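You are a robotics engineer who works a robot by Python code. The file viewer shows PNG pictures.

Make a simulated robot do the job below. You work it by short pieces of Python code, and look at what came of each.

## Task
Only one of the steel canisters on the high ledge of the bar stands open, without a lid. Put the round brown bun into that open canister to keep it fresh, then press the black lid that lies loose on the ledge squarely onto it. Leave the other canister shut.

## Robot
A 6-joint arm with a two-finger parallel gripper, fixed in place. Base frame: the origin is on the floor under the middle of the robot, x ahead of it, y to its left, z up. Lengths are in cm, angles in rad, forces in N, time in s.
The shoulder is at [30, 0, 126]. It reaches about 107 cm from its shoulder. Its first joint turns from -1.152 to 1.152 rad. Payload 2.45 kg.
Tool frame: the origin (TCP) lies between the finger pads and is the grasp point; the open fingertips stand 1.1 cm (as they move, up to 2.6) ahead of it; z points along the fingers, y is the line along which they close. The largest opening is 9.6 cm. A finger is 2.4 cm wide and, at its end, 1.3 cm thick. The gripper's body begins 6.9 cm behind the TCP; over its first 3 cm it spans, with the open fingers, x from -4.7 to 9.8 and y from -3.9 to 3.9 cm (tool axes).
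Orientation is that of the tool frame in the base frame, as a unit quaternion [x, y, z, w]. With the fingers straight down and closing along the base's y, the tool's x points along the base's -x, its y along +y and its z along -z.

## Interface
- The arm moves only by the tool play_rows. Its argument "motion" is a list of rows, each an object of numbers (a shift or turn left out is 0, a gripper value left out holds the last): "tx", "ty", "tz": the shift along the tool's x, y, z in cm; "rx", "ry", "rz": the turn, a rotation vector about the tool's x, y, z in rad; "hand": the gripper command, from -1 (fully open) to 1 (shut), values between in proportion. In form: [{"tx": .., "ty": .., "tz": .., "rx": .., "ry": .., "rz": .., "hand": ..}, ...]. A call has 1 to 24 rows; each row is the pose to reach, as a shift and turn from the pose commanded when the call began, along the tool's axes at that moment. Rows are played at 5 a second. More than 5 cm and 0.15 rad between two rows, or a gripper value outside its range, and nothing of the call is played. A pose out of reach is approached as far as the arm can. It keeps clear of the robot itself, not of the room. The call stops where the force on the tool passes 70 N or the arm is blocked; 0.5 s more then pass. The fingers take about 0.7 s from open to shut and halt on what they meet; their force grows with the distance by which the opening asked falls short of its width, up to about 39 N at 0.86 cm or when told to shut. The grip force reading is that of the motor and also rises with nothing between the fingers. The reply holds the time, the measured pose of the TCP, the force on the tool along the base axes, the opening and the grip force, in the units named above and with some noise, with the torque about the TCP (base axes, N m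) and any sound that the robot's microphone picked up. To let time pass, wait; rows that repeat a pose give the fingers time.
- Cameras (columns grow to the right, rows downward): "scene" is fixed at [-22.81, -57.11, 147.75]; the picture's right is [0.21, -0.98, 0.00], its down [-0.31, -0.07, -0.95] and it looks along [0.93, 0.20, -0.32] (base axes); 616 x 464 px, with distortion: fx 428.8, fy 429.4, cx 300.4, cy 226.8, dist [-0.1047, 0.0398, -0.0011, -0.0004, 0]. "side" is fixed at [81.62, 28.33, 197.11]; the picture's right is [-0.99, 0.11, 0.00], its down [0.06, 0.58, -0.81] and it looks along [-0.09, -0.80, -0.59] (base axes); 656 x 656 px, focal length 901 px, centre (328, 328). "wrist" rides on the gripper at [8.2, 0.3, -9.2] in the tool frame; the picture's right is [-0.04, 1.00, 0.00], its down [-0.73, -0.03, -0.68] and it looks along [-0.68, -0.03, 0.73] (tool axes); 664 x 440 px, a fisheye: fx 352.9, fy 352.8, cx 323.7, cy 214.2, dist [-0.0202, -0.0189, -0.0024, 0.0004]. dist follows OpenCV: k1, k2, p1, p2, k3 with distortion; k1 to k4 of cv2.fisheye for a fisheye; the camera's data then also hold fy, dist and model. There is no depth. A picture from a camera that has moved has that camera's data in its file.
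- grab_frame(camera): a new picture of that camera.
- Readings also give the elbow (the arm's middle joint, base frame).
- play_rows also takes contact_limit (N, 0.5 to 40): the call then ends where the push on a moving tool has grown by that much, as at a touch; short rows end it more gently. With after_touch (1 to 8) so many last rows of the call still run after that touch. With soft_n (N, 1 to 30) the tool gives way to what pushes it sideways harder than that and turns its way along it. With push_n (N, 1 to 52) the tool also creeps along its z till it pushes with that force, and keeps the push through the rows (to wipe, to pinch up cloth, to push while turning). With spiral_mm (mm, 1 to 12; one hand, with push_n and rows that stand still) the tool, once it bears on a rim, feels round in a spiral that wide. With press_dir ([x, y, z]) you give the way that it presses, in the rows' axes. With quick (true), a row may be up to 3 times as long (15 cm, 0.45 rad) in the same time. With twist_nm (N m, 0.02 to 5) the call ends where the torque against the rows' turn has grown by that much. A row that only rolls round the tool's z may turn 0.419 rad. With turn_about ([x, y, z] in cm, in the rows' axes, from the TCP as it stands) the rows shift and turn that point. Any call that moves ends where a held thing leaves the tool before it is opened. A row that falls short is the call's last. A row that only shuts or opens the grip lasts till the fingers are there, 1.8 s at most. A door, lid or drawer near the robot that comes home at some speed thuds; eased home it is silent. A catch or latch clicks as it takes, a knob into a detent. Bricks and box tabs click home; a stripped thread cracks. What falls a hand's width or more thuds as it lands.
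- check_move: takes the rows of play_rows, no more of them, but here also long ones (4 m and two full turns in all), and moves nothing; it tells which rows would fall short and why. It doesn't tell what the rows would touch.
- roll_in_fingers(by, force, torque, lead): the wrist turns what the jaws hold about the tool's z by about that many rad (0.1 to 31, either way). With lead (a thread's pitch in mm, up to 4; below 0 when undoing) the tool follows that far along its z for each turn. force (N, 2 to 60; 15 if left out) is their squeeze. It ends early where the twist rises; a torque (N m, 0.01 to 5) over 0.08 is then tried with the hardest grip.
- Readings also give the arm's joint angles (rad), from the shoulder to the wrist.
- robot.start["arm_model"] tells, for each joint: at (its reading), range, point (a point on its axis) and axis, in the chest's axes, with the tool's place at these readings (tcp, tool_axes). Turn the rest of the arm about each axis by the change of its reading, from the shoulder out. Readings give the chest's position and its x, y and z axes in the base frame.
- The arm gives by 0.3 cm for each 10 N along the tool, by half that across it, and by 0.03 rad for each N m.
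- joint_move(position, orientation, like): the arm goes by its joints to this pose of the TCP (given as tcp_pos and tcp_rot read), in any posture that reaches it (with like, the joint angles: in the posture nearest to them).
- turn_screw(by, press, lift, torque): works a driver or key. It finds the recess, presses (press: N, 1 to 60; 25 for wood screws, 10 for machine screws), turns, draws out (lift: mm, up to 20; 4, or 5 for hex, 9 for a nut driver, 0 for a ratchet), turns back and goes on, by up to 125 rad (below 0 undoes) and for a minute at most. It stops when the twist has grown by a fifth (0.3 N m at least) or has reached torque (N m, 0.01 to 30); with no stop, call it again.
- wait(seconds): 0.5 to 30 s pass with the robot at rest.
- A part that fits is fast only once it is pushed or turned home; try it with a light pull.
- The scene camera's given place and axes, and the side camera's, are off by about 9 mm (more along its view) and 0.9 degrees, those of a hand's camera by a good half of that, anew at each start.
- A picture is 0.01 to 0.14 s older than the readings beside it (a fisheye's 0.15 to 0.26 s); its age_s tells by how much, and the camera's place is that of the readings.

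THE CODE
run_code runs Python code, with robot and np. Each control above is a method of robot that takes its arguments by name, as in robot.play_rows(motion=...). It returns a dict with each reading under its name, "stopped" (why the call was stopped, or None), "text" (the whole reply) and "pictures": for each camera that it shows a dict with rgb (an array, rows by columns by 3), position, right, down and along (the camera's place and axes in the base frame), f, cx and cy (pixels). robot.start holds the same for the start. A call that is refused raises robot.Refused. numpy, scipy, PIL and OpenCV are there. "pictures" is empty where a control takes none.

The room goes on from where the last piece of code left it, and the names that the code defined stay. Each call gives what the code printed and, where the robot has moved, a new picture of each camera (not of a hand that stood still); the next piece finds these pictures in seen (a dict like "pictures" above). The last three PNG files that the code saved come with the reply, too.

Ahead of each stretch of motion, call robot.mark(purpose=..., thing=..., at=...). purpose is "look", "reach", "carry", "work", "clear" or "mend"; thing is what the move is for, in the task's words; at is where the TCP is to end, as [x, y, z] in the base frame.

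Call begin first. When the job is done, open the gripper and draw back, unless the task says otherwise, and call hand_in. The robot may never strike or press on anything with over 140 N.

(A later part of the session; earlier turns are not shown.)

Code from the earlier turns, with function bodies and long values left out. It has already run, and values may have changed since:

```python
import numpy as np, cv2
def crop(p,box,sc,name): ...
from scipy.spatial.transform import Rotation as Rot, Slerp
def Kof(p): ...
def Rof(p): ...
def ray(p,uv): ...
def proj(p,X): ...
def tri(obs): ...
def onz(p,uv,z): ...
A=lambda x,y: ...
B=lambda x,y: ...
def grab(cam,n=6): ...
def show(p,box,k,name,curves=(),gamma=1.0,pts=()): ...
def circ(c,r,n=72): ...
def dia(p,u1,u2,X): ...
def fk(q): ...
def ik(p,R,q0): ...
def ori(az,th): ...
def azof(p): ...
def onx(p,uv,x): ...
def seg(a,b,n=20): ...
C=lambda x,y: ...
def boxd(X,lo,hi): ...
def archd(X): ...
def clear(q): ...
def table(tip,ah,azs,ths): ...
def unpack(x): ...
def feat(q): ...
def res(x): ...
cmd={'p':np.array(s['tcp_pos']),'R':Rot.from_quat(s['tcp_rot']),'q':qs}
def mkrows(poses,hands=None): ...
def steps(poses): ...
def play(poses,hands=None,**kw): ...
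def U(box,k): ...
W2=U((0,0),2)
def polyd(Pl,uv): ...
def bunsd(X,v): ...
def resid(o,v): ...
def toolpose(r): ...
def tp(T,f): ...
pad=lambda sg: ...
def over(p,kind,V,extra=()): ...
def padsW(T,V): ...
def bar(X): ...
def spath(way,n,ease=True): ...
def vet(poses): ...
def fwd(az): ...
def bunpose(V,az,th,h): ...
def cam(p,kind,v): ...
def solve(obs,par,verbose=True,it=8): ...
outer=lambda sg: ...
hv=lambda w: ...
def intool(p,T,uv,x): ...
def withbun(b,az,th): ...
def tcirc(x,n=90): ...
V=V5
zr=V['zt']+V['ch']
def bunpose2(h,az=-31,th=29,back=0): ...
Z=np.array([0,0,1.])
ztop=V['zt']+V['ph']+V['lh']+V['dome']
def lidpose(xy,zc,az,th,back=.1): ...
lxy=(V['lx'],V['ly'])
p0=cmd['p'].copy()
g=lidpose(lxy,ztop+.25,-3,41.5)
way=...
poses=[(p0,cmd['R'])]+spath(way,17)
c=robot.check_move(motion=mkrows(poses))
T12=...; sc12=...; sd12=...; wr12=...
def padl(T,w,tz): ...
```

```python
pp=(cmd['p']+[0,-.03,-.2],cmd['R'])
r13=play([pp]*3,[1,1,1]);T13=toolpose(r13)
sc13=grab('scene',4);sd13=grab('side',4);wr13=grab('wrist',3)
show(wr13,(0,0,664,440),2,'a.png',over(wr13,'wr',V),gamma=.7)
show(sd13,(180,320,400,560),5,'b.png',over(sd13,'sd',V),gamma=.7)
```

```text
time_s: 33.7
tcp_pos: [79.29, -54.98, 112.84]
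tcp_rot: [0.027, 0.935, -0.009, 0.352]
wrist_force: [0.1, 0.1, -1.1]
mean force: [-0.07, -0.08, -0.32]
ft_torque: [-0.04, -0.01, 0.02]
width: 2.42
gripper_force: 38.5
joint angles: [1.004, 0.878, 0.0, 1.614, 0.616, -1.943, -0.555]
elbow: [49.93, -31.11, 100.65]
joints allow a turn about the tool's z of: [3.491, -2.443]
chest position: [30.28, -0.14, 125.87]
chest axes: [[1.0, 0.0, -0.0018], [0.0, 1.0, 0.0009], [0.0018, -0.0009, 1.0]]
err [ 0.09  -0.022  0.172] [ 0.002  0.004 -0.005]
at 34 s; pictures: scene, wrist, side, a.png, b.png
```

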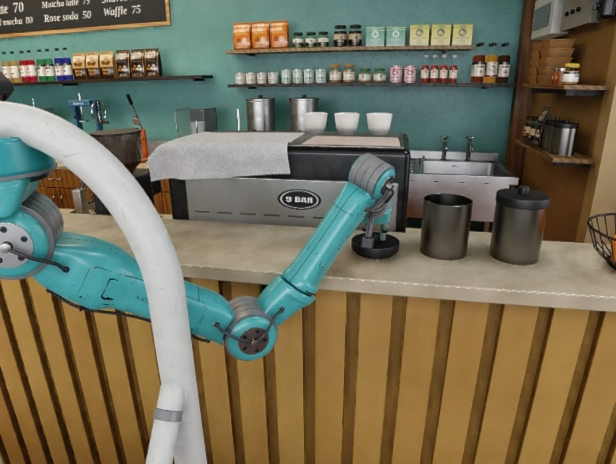

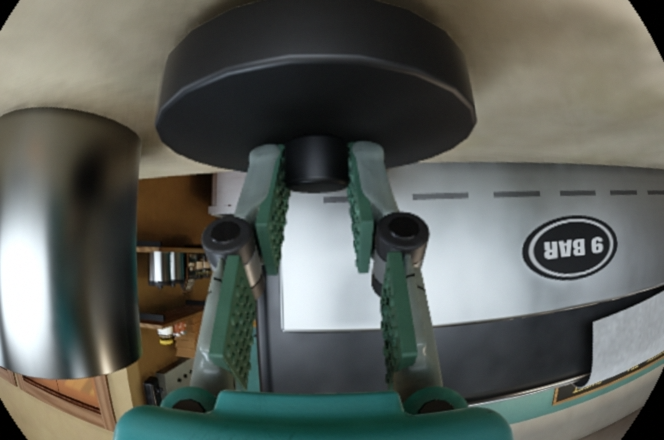

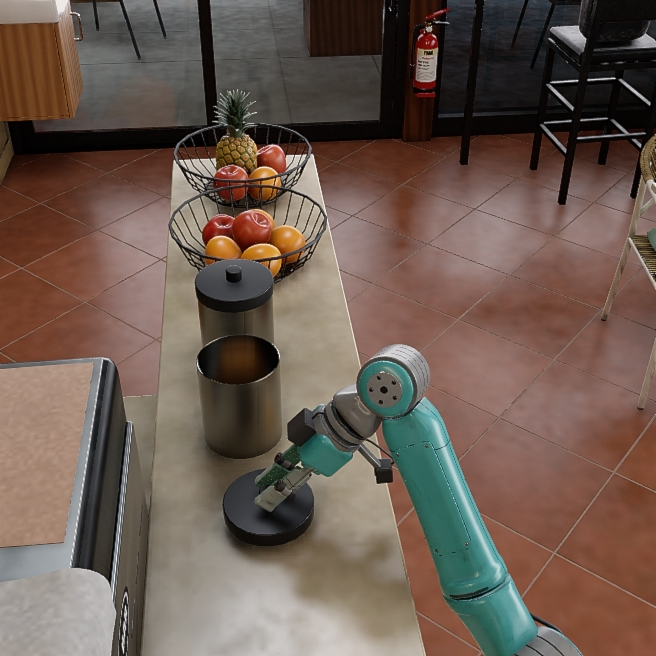

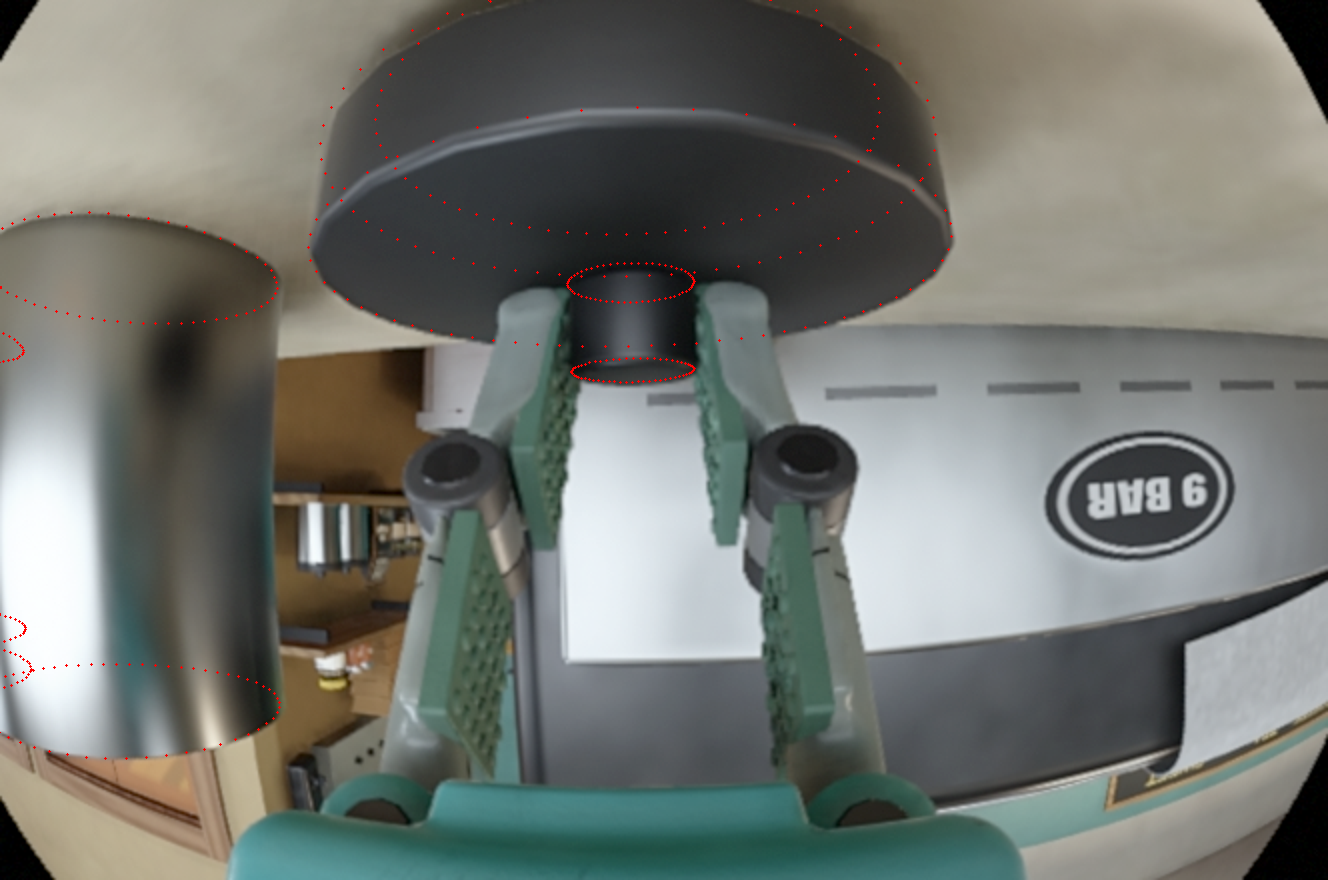

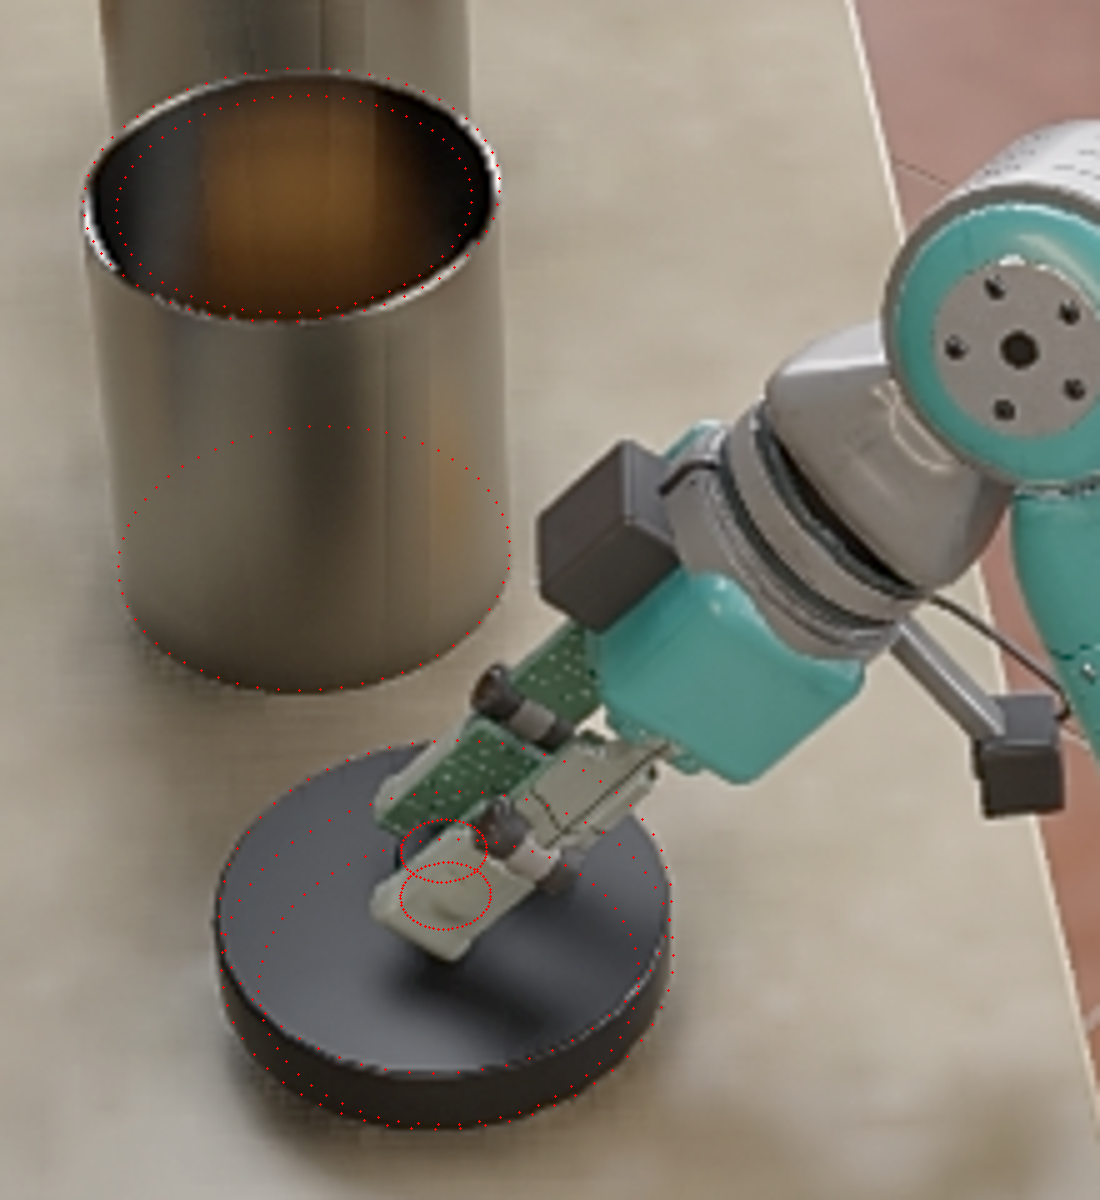

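```python
seat_t=T13[1].inv().apply(np.array([V['lx']+.1,V['ly']-.03,V['zt']+V['ph']])-T13[0]);n_t=T13[1].inv().apply(Z);print(seat_t,n_t)
def withlid(c,az,th): R=ori(az,th);return np.array(c,float)-R.apply(seat_t),R
way=[withlid([80.6,-55.3,112],-7,42.5),withlid([81.9,-57.0,119],-15,46),withlid([82.8,-60.3,123.1],-20,46),withlid([83.2,-66.5,123.9],-24,42.5),withlid([V['cx'],V['cy']+.03,zr+1.8],-25,41.3)]
poses=spath(way,16);poses+=[poses[-1]];vet(poses)
for p,R in poses:
    c_=p+R.apply(seat_t);print(round(np.hypot(c_[0]-V['cx'],c_[1]-V['cy']),1),round(c_[2]-zr,1),end=' | ')
c=robot.check_move(motion=mkrows(poses));print(c['text'])
if 'every row' in c['text']:
    robot.mark(purpose='carry',thing='black lid',at=[float(x) for x in way[-1][0]])
    r14=play(poses);T14=toolpose(r14)
    sc14=grab('scene',6);sd14=grab('side',6);wr14=grab('wrist',3)
    def lidc(T):
        c_=T[0]+T[1].apply(seat_t);n=T[1].apply(n_t);Rr=Rot.align_vectors([n],[Z])[0]
        return [c_+Rr.apply(circ([0,0,z],r_,60)) for z,r_ in((0,V['lr']),(V['lh'],V['lrt']),(-V['ph'],V['pr']))]
    show(wr14,(0,0,664,440),2,'a.png',over(wr14,'wr',V,lidc(T14)),gamma=.7)
    show(sd14,(180,300,300,420),9,'b.png',over(sd14,'sd',V,lidc(T14)),gamma=.7)
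    show(sc14,(405,165,495,235),13,'c.png',over(sc14,'sc',V,lidc(T14)),gamma=.7)
```

```text
[2.636 0.096 4.413] [-0.659  0.002 -0.752]
[ 79.3 -55.  113.6] [ 1.    0.89  1.61  0.61 -1.94 -0.54] 0.0 [ 6.9 13.   4.8]
[ 79.4 -55.1 114.8] [ 1.    0.91  1.61  0.61 -1.95 -0.52] 0.0 [ 7.  12.6  6. ]
[ 79.5 -55.2 116.3] [ 1.    0.93  1.61  0.6  -1.95 -0.49] 0.0 [ 7.2 12.1  7.5]
[ 79.7 -55.4 118. ] [ 0.99  0.95  1.62  0.59 -1.95 -0.46] 0.0 [ 7.6 11.7  9.3]
[ 79.9 -55.6 120. ] [ 0.99  0.98  1.62  0.57 -1.95 -0.42] 0.0 [ 8.  11.2 11. ]
[ 80.3 -56.1 122.2] [ 0.98  1.01  1.61  0.55 -1.93 -0.38] 0.0 [ 8.3 10.7 12.9]
[ 80.7 -56.9 124.4] [ 0.98  1.05  1.59  0.52 -1.92 -0.34] 0.0 [ 8.7 10.2 15. ]
[ 81.1 -58.2 126.5] [ 0.98  1.1   1.54  0.49 -1.91 -0.32] 0.0 [ 9.3  9.8 17. ]
[ 81.5 -59.9 128.1] [ 0.98  1.15  1.47  0.46 -1.89 -0.32] 0.0 [10.  10.1 18.7]
[ 81.8 -62.1 128.9] [ 0.99  1.2   1.38  0.43 -1.87 -0.32] 0.0 [11.  11.  19.7]
[ 82.1 -64.3 129.1] [ 0.99  1.24  1.28  0.41 -1.84 -0.34] 0.0 [12.2 12.2 20.2]
[ 82.2 -66.4 128.9] [ 1.    1.28  1.19  0.39 -1.8  -0.36] 0.0 [13.4 13.4 20.1]
[ 82.3 -68.2 128.5] [ 1.01  1.3   1.12  0.38 -1.76 -0.38] 0.0 [14.4 14.4 19.7]
[ 82.3 -69.6 128. ] [ 1.02  1.32  1.05  0.38 -1.73 -0.4 ] 0.0 [15.3 15.3 19.3]
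[ 82.3 -70.8 127.6] [ 1.03  1.34  1.    0.38 -1.7  -0.42] 0.0 [15.9 15.9 18.9]
[ 82.3 -71.6 127.3] [ 1.03  1.35  0.96  0.38 -1.68 -0.43] 0.0 [16.5 16.5 18.6]
[ 82.3 -71.6 127.3] [ 1.03  1.35  0.96  0.38 -1.68 -0.43] 0.0 [16.5 16.5 18.6]
[2.474 0.049]
17.2 -12.0 | 17.1 -10.8 | 16.9 -9.3 | 16.7 -7.5 | 16.3 -5.4 | 15.7 -3.3 | 14.8 -1.1 | 13.4 1.0 | 11.7 2.6 | 9.5 3.4 | 7.3 3.6 | 5.2 3.4 | 3.4 3.0 | 2.0 2.5 | 0.9 2.1 | 0.0 1.8 | 0.0 1.8 | every row is in reach
time_s: 37.4
tcp_pos: [82.31, -71.66, 127.61]
tcp_rot: [0.202, 0.914, -0.077, 0.345]
wrist_force: [0.0, -0.1, 0.0]
ft_torque: [-0.01, 0.0, 0.03]
width: 2.42
gripper_force: 38.7
joint angles: [1.035, 1.351, 0.0, 0.976, 0.386, -1.686, -0.428]
elbow: [52.44, -38.22, 120.37]
joints allow a turn about the tool's z of: [3.316, -2.443]
chest position: [30.28, -0.17, 125.87]
chest axes: [[1.0, 0.0, -0.0018], [0.0, 1.0, 0.0011], [0.0018, -0.0011, 1.0]]
err [-0.005 -0.052  0.274] [-0.002 -0.001  0.001]
at 37 s; pictures: scene, wrist, side, a.png, b.png, c.png
```

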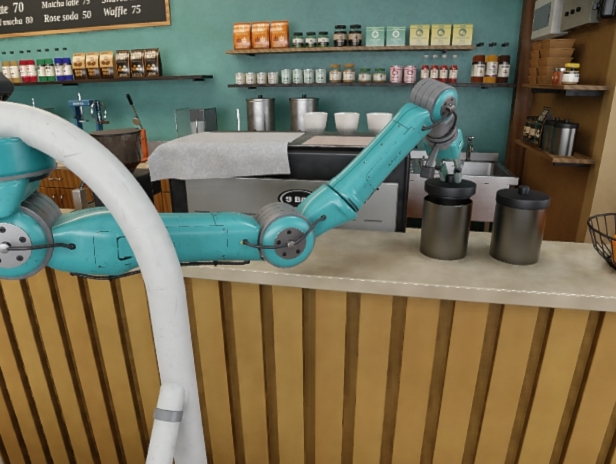

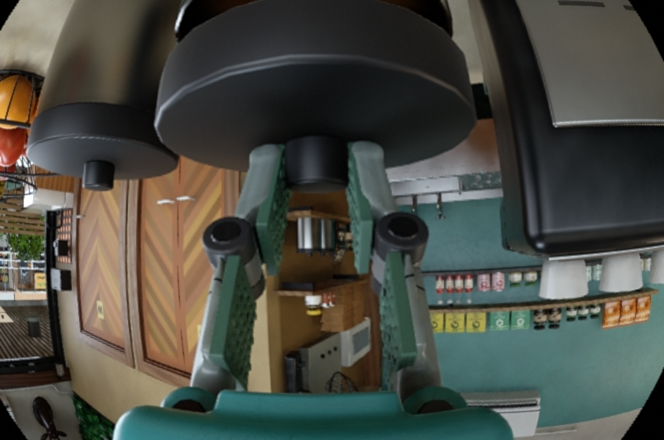

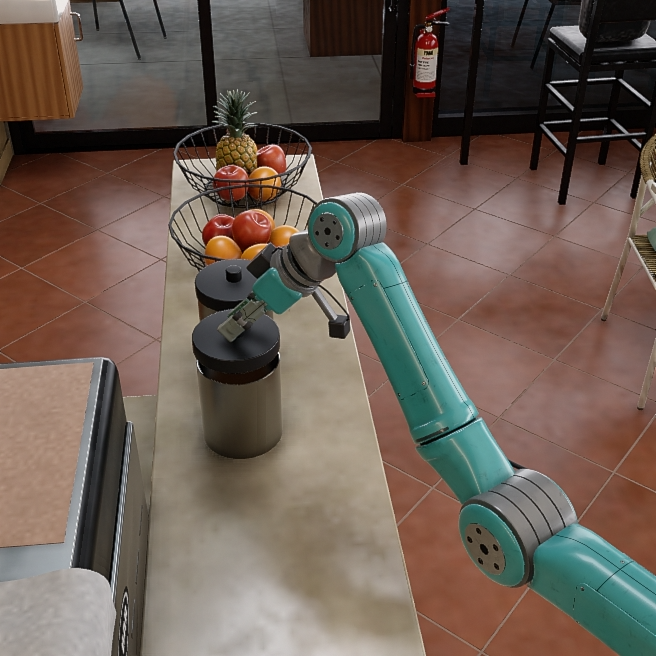

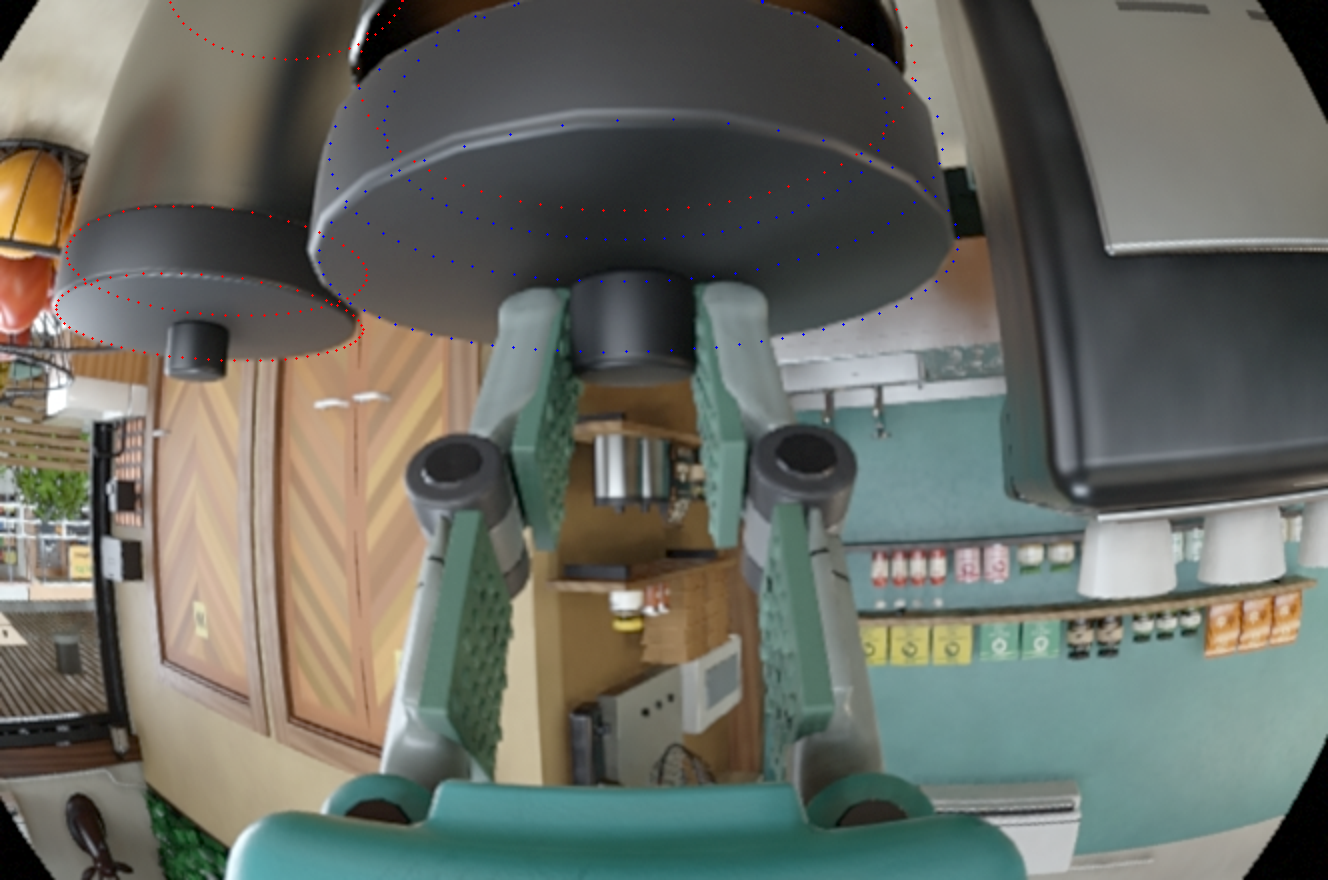

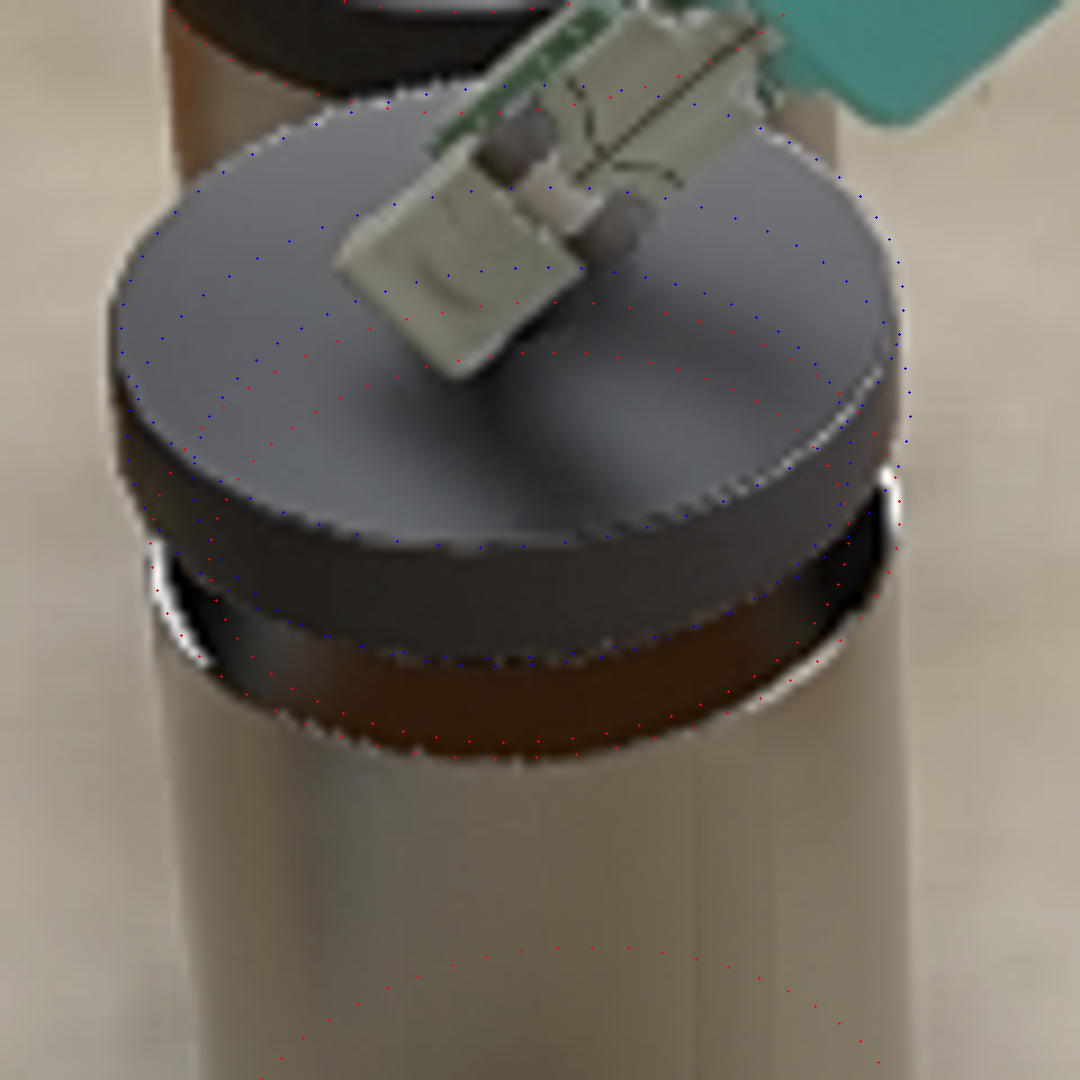

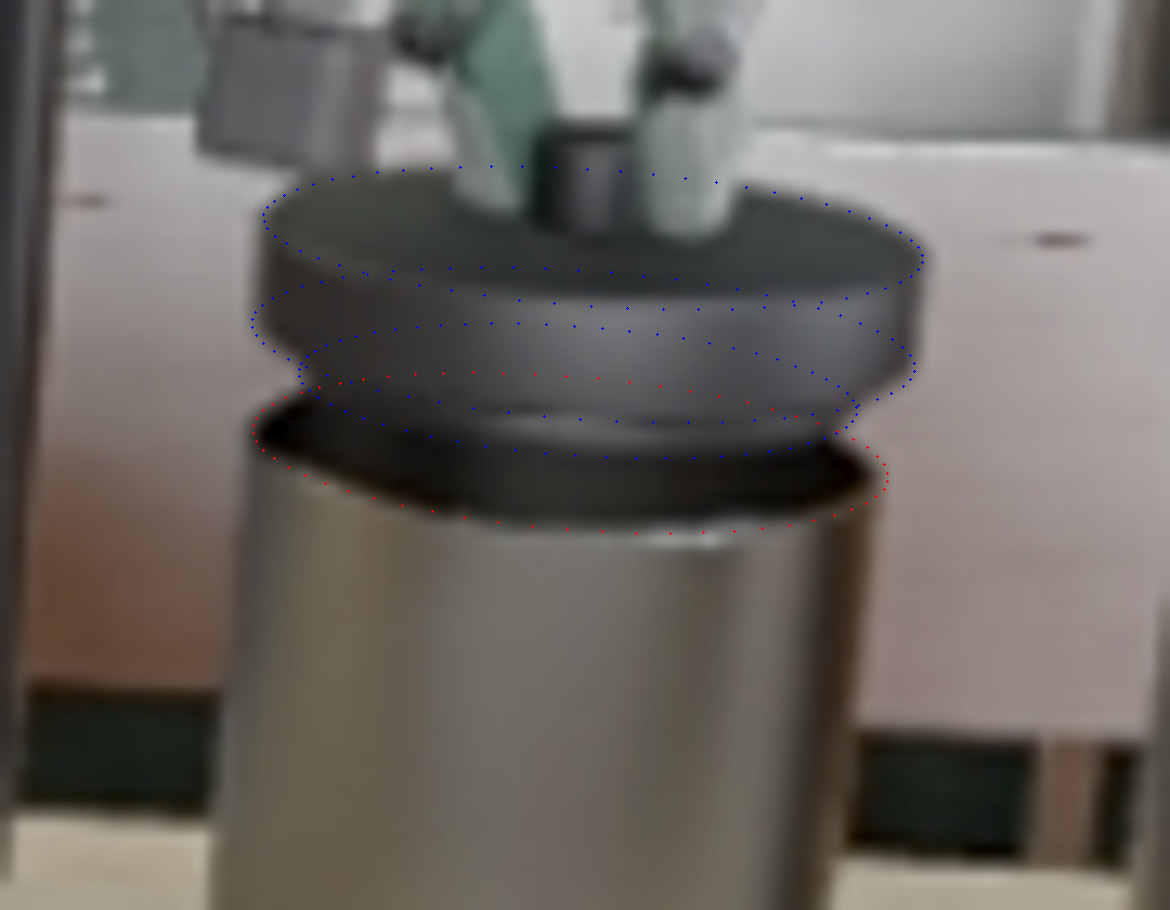

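```python
p0=cmd['p'].copy();R0=cmd['R'];corr=np.array([-.12,.1,0])
poses=[(p0+corr*min(1,(i+1)/2)-Z*d,R0) for i,d in enumerate([.35,.75,1.1,1.4,1.65,1.85,2.05,2.2,2.35])]
robot.mark(purpose='work',thing='black lid',at=[float(x) for x in poses[-1][0]])
r15=play(poses,contact_limit=10);T15=toolpose(r15)
print('seat',T15[0]+T15[1].apply(seat_t)-[V['cx'],V['cy'],zr],T15[1].apply(n_t))
def look(T,n=4):
    a,b,c=grab('scene',n),grab('side',n),grab('wrist',2)
    show(c,(0,0,664,440),2,'a.png',over(c,'wr',V,lidc(T)),gamma=.7)
    show(b,(180,300,300,420),9,'b.png',over(b,'sd',V,lidc(T)),gamma=.7)
    show(a,(405,165,565,245),8,'c.png',over(a,'sc',V,lidc(T)),gamma=.7)
    return a,b,c
sc15,sd15,wr15=look(T15)
```

```text
time_s: 39.7
tcp_pos: [82.18, -71.34, 125.55]
tcp_rot: [0.202, 0.913, -0.077, 0.347]
wrist_force: [1.6, -2.7, 7.3]
ft_torque: [0.05, -0.08, 0.01]
width: 2.42
gripper_force: 38.5
joint angles: [1.037, 1.302, 0.0, 1.026, 0.389, -1.682, -0.428]
elbow: [52.27, -37.96, 117.88]
joints allow a turn about the tool's z of: [3.316, -2.443]
chest position: [30.27, -0.16, 125.87]
chest axes: [[1.0, 0.0, -0.0017], [0.0, 1.0, 0.001], [0.0017, -0.001, 1.0]]
err [-0.015  0.168  0.564] [-0.003 -0.005  0.001]
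seat [-0.11   0.285  0.02 ] [-0.005  0.005  1.   ]
at 40 s; pictures: scene, wrist, side, a.png, b.png, c.png
```

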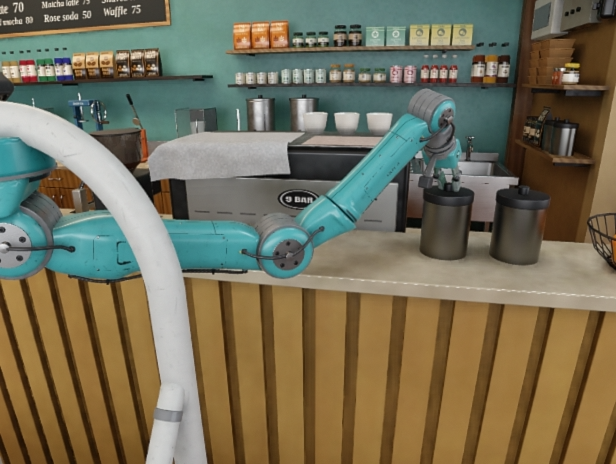

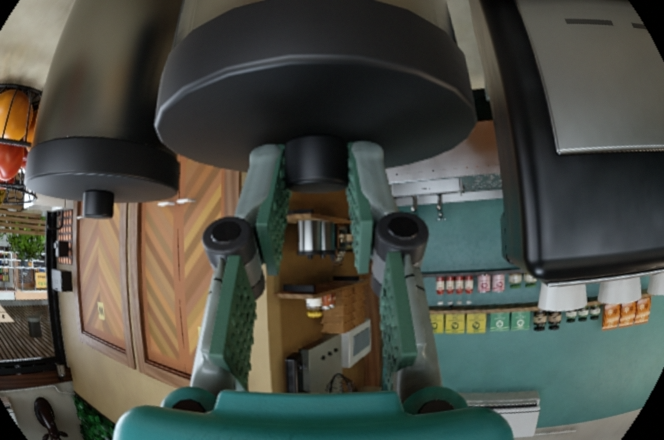

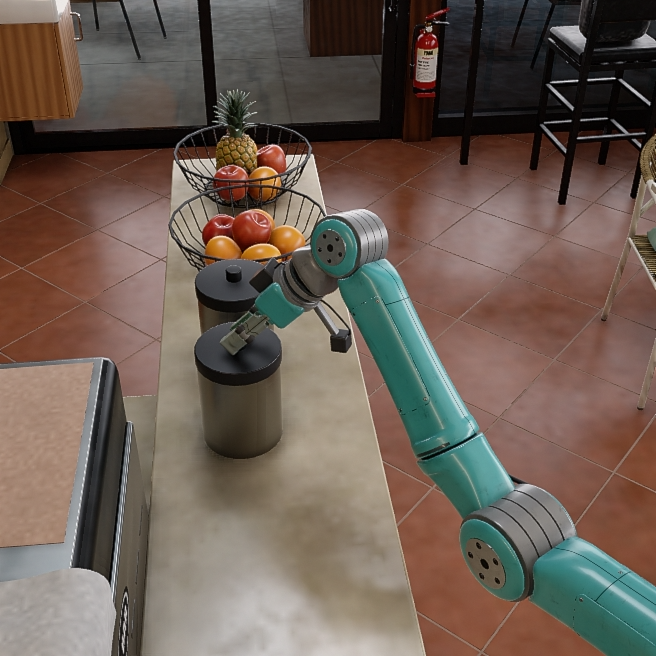

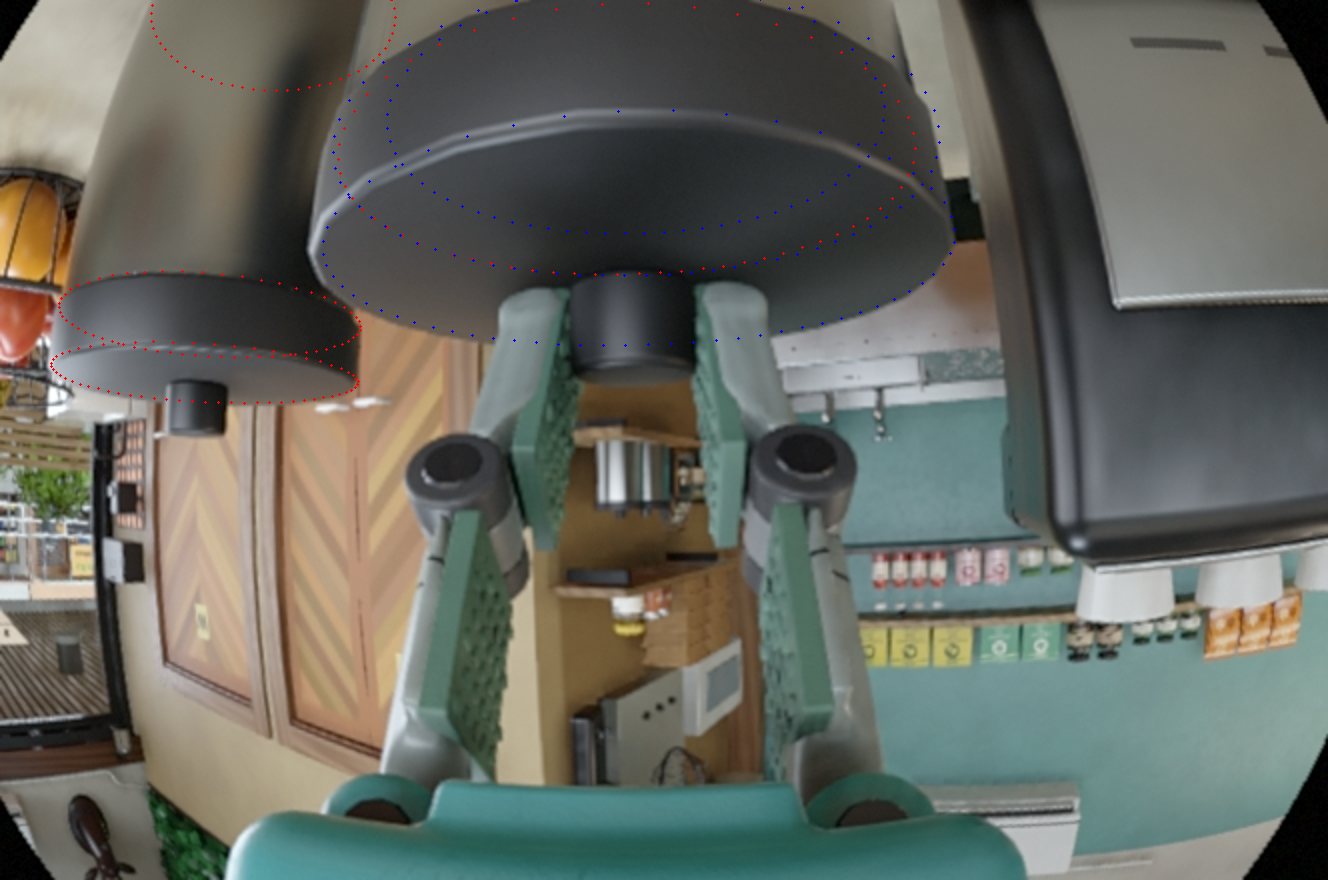

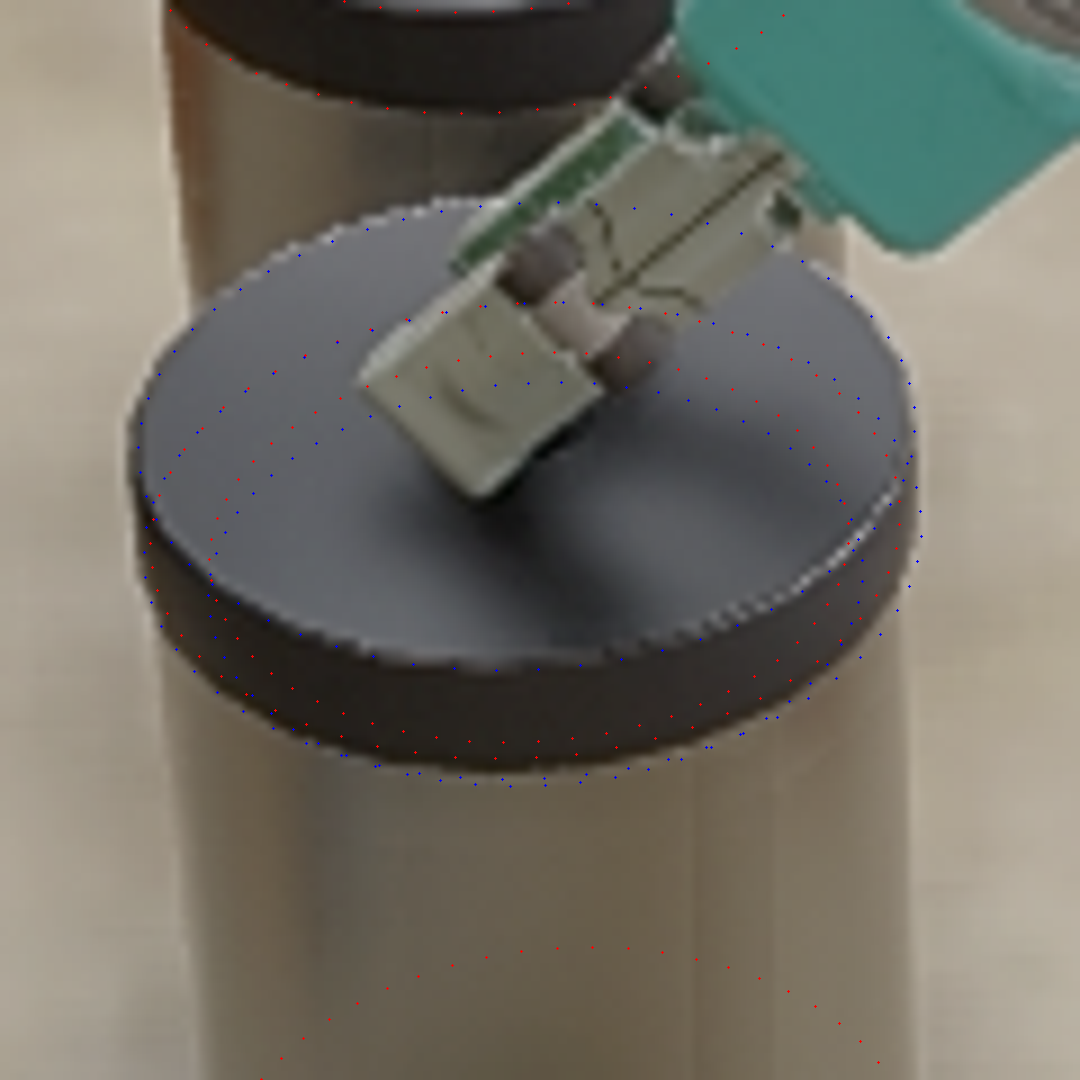

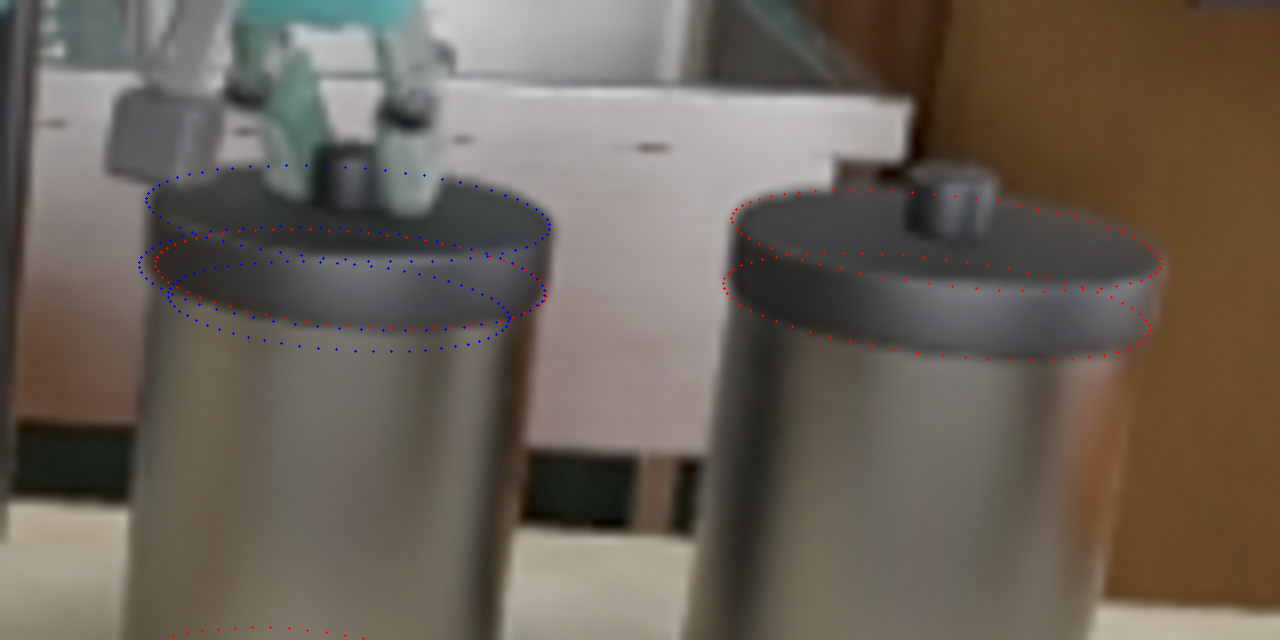

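```python
pp=(cmd['p']+[.03,-.05,0],cmd['R']);pd=[float(x) for x in cmd['R'].inv().apply(-Z)]
r16=play([pp]*7,push_n=30,press_dir=pd);T16=toolpose(r16)
print('seat',T16[0]+T16[1].apply(seat_t)-[V['cx'],V['cy'],zr],T16[1].apply(n_t))
sc16,sd16,wr16=look(T16)
```

```text
time_s: 41.2
tcp_pos: [82.09, -71.44, 125.41]
tcp_rot: [0.2, 0.909, -0.081, 0.356]
wrist_force: [4.4, -5.2, 28.4]
mean force: [4.73, -5.3, 26.71]
ft_torque: [-0.15, -0.37, 0.03]
width: 2.42
gripper_force: 39.3
joint angles: [1.038, 1.29, 0.0, 1.042, 0.394, -1.669, -0.429]
elbow: [52.36, -37.82, 117.61]
joints allow a turn about the tool's z of: [3.316, -2.443]
chest position: [30.16, -0.09, 125.93]
chest axes: [[1.0, 0.0, -0.0013], [0.0, 1.0, 0.0005], [0.0013, -0.0005, 1.0]]
err [-0.135  0.118  0.424] [-0.016 -0.022  0.001]
seat [-0.112  0.12  -0.099] [-0.022  0.018  1.   ]
at 41 s; pictures: scene, wrist, side, a.png, b.png, c.png
```

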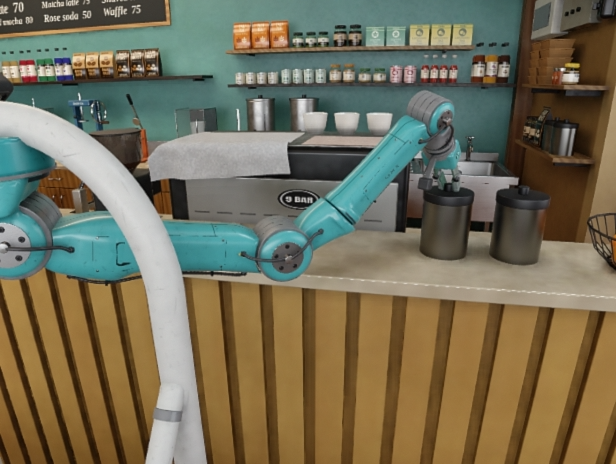

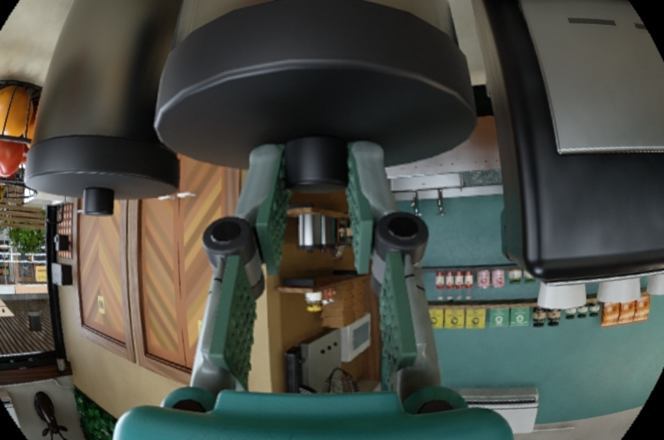

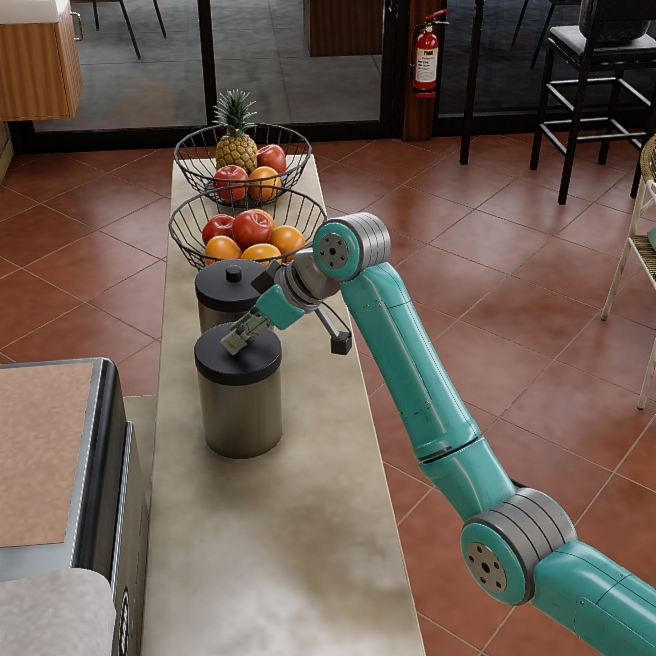

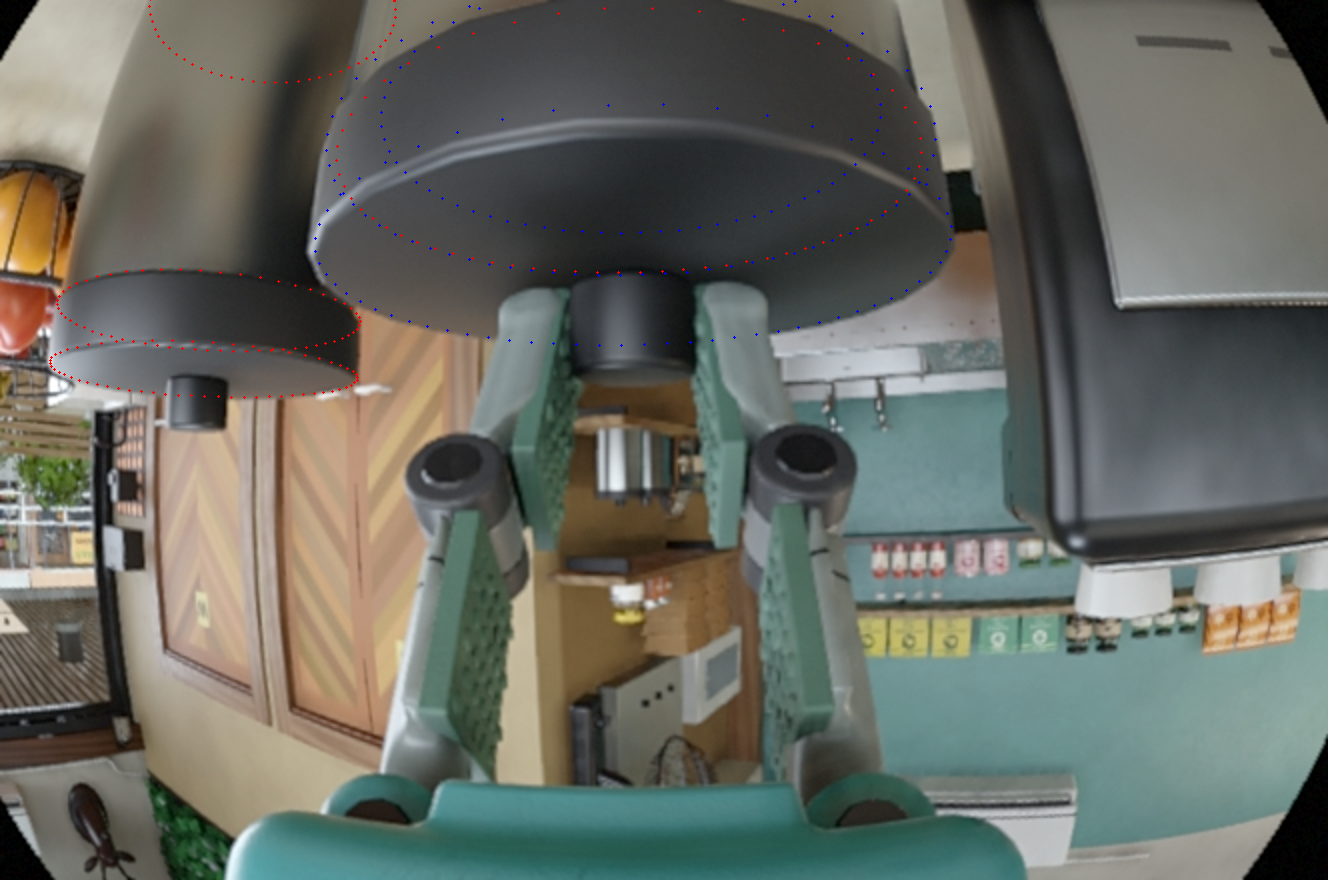

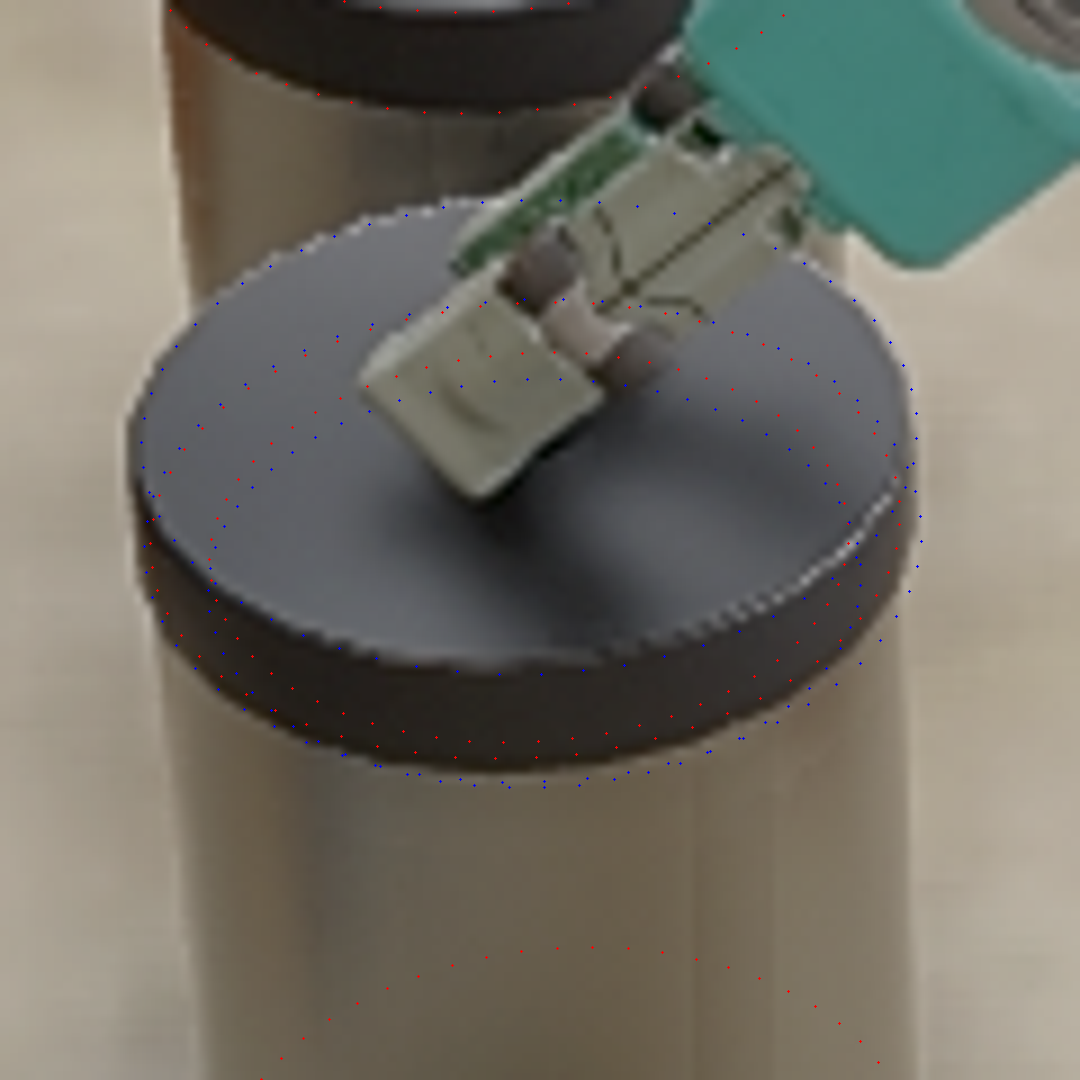

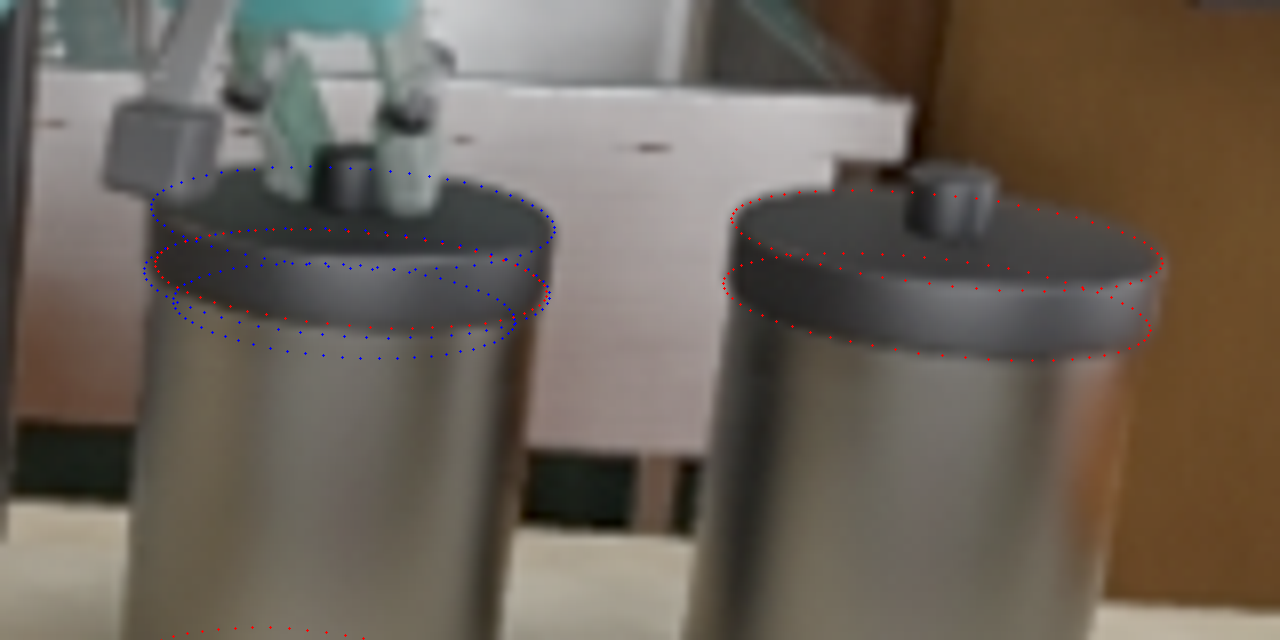

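```python
cmd['R']=R0
def rel(d,n=1,hold=2,**kw):
    p=cmd['p'].copy();ps=[(p+np.array(d)*(i+1)/n,cmd['R']) for i in range(n)];return play(ps+[ps[-1]]*hold,**kw)
robot.mark(purpose='work',thing='black lid',at=[82.15,-71.45,125.8])
r17=rel([0,0,.9],3);T17=toolpose(r17)
print('seat',T17[0]+T17[1].apply(seat_t)-[V['cx'],V['cy'],zr],T17[1].apply(n_t))
```

```text
time_s: 42.3
tcp_pos: [82.04, -71.4, 125.42]
tcp_rot: [0.201, 0.912, -0.079, 0.349]
wrist_force: [2.5, -1.0, 12.7]
mean force: [2.32, -1.35, 12.01]
ft_torque: [-0.11, -0.25, -0.02]
width: 2.42
gripper_force: 38.7
joint angles: [1.037, 1.297, 0.0, 1.035, 0.387, -1.679, -0.428]
elbow: [52.7, -37.79, 118.09]
joints allow a turn about the tool's z of: [3.316, -2.443]
chest position: [30.19, -0.12, 125.92]
chest axes: [[1.0, 0.0, -0.0016], [0.0, 1.0, 0.0008], [0.0016, -0.0008, 1.0]]
err [-0.05  0.04 -0.89] [-0.008 -0.008  0.001]
seat [-0.233  0.199 -0.106] [-0.008  0.01   1.   ]
at 42 s; pictures: scene, wrist, side
```

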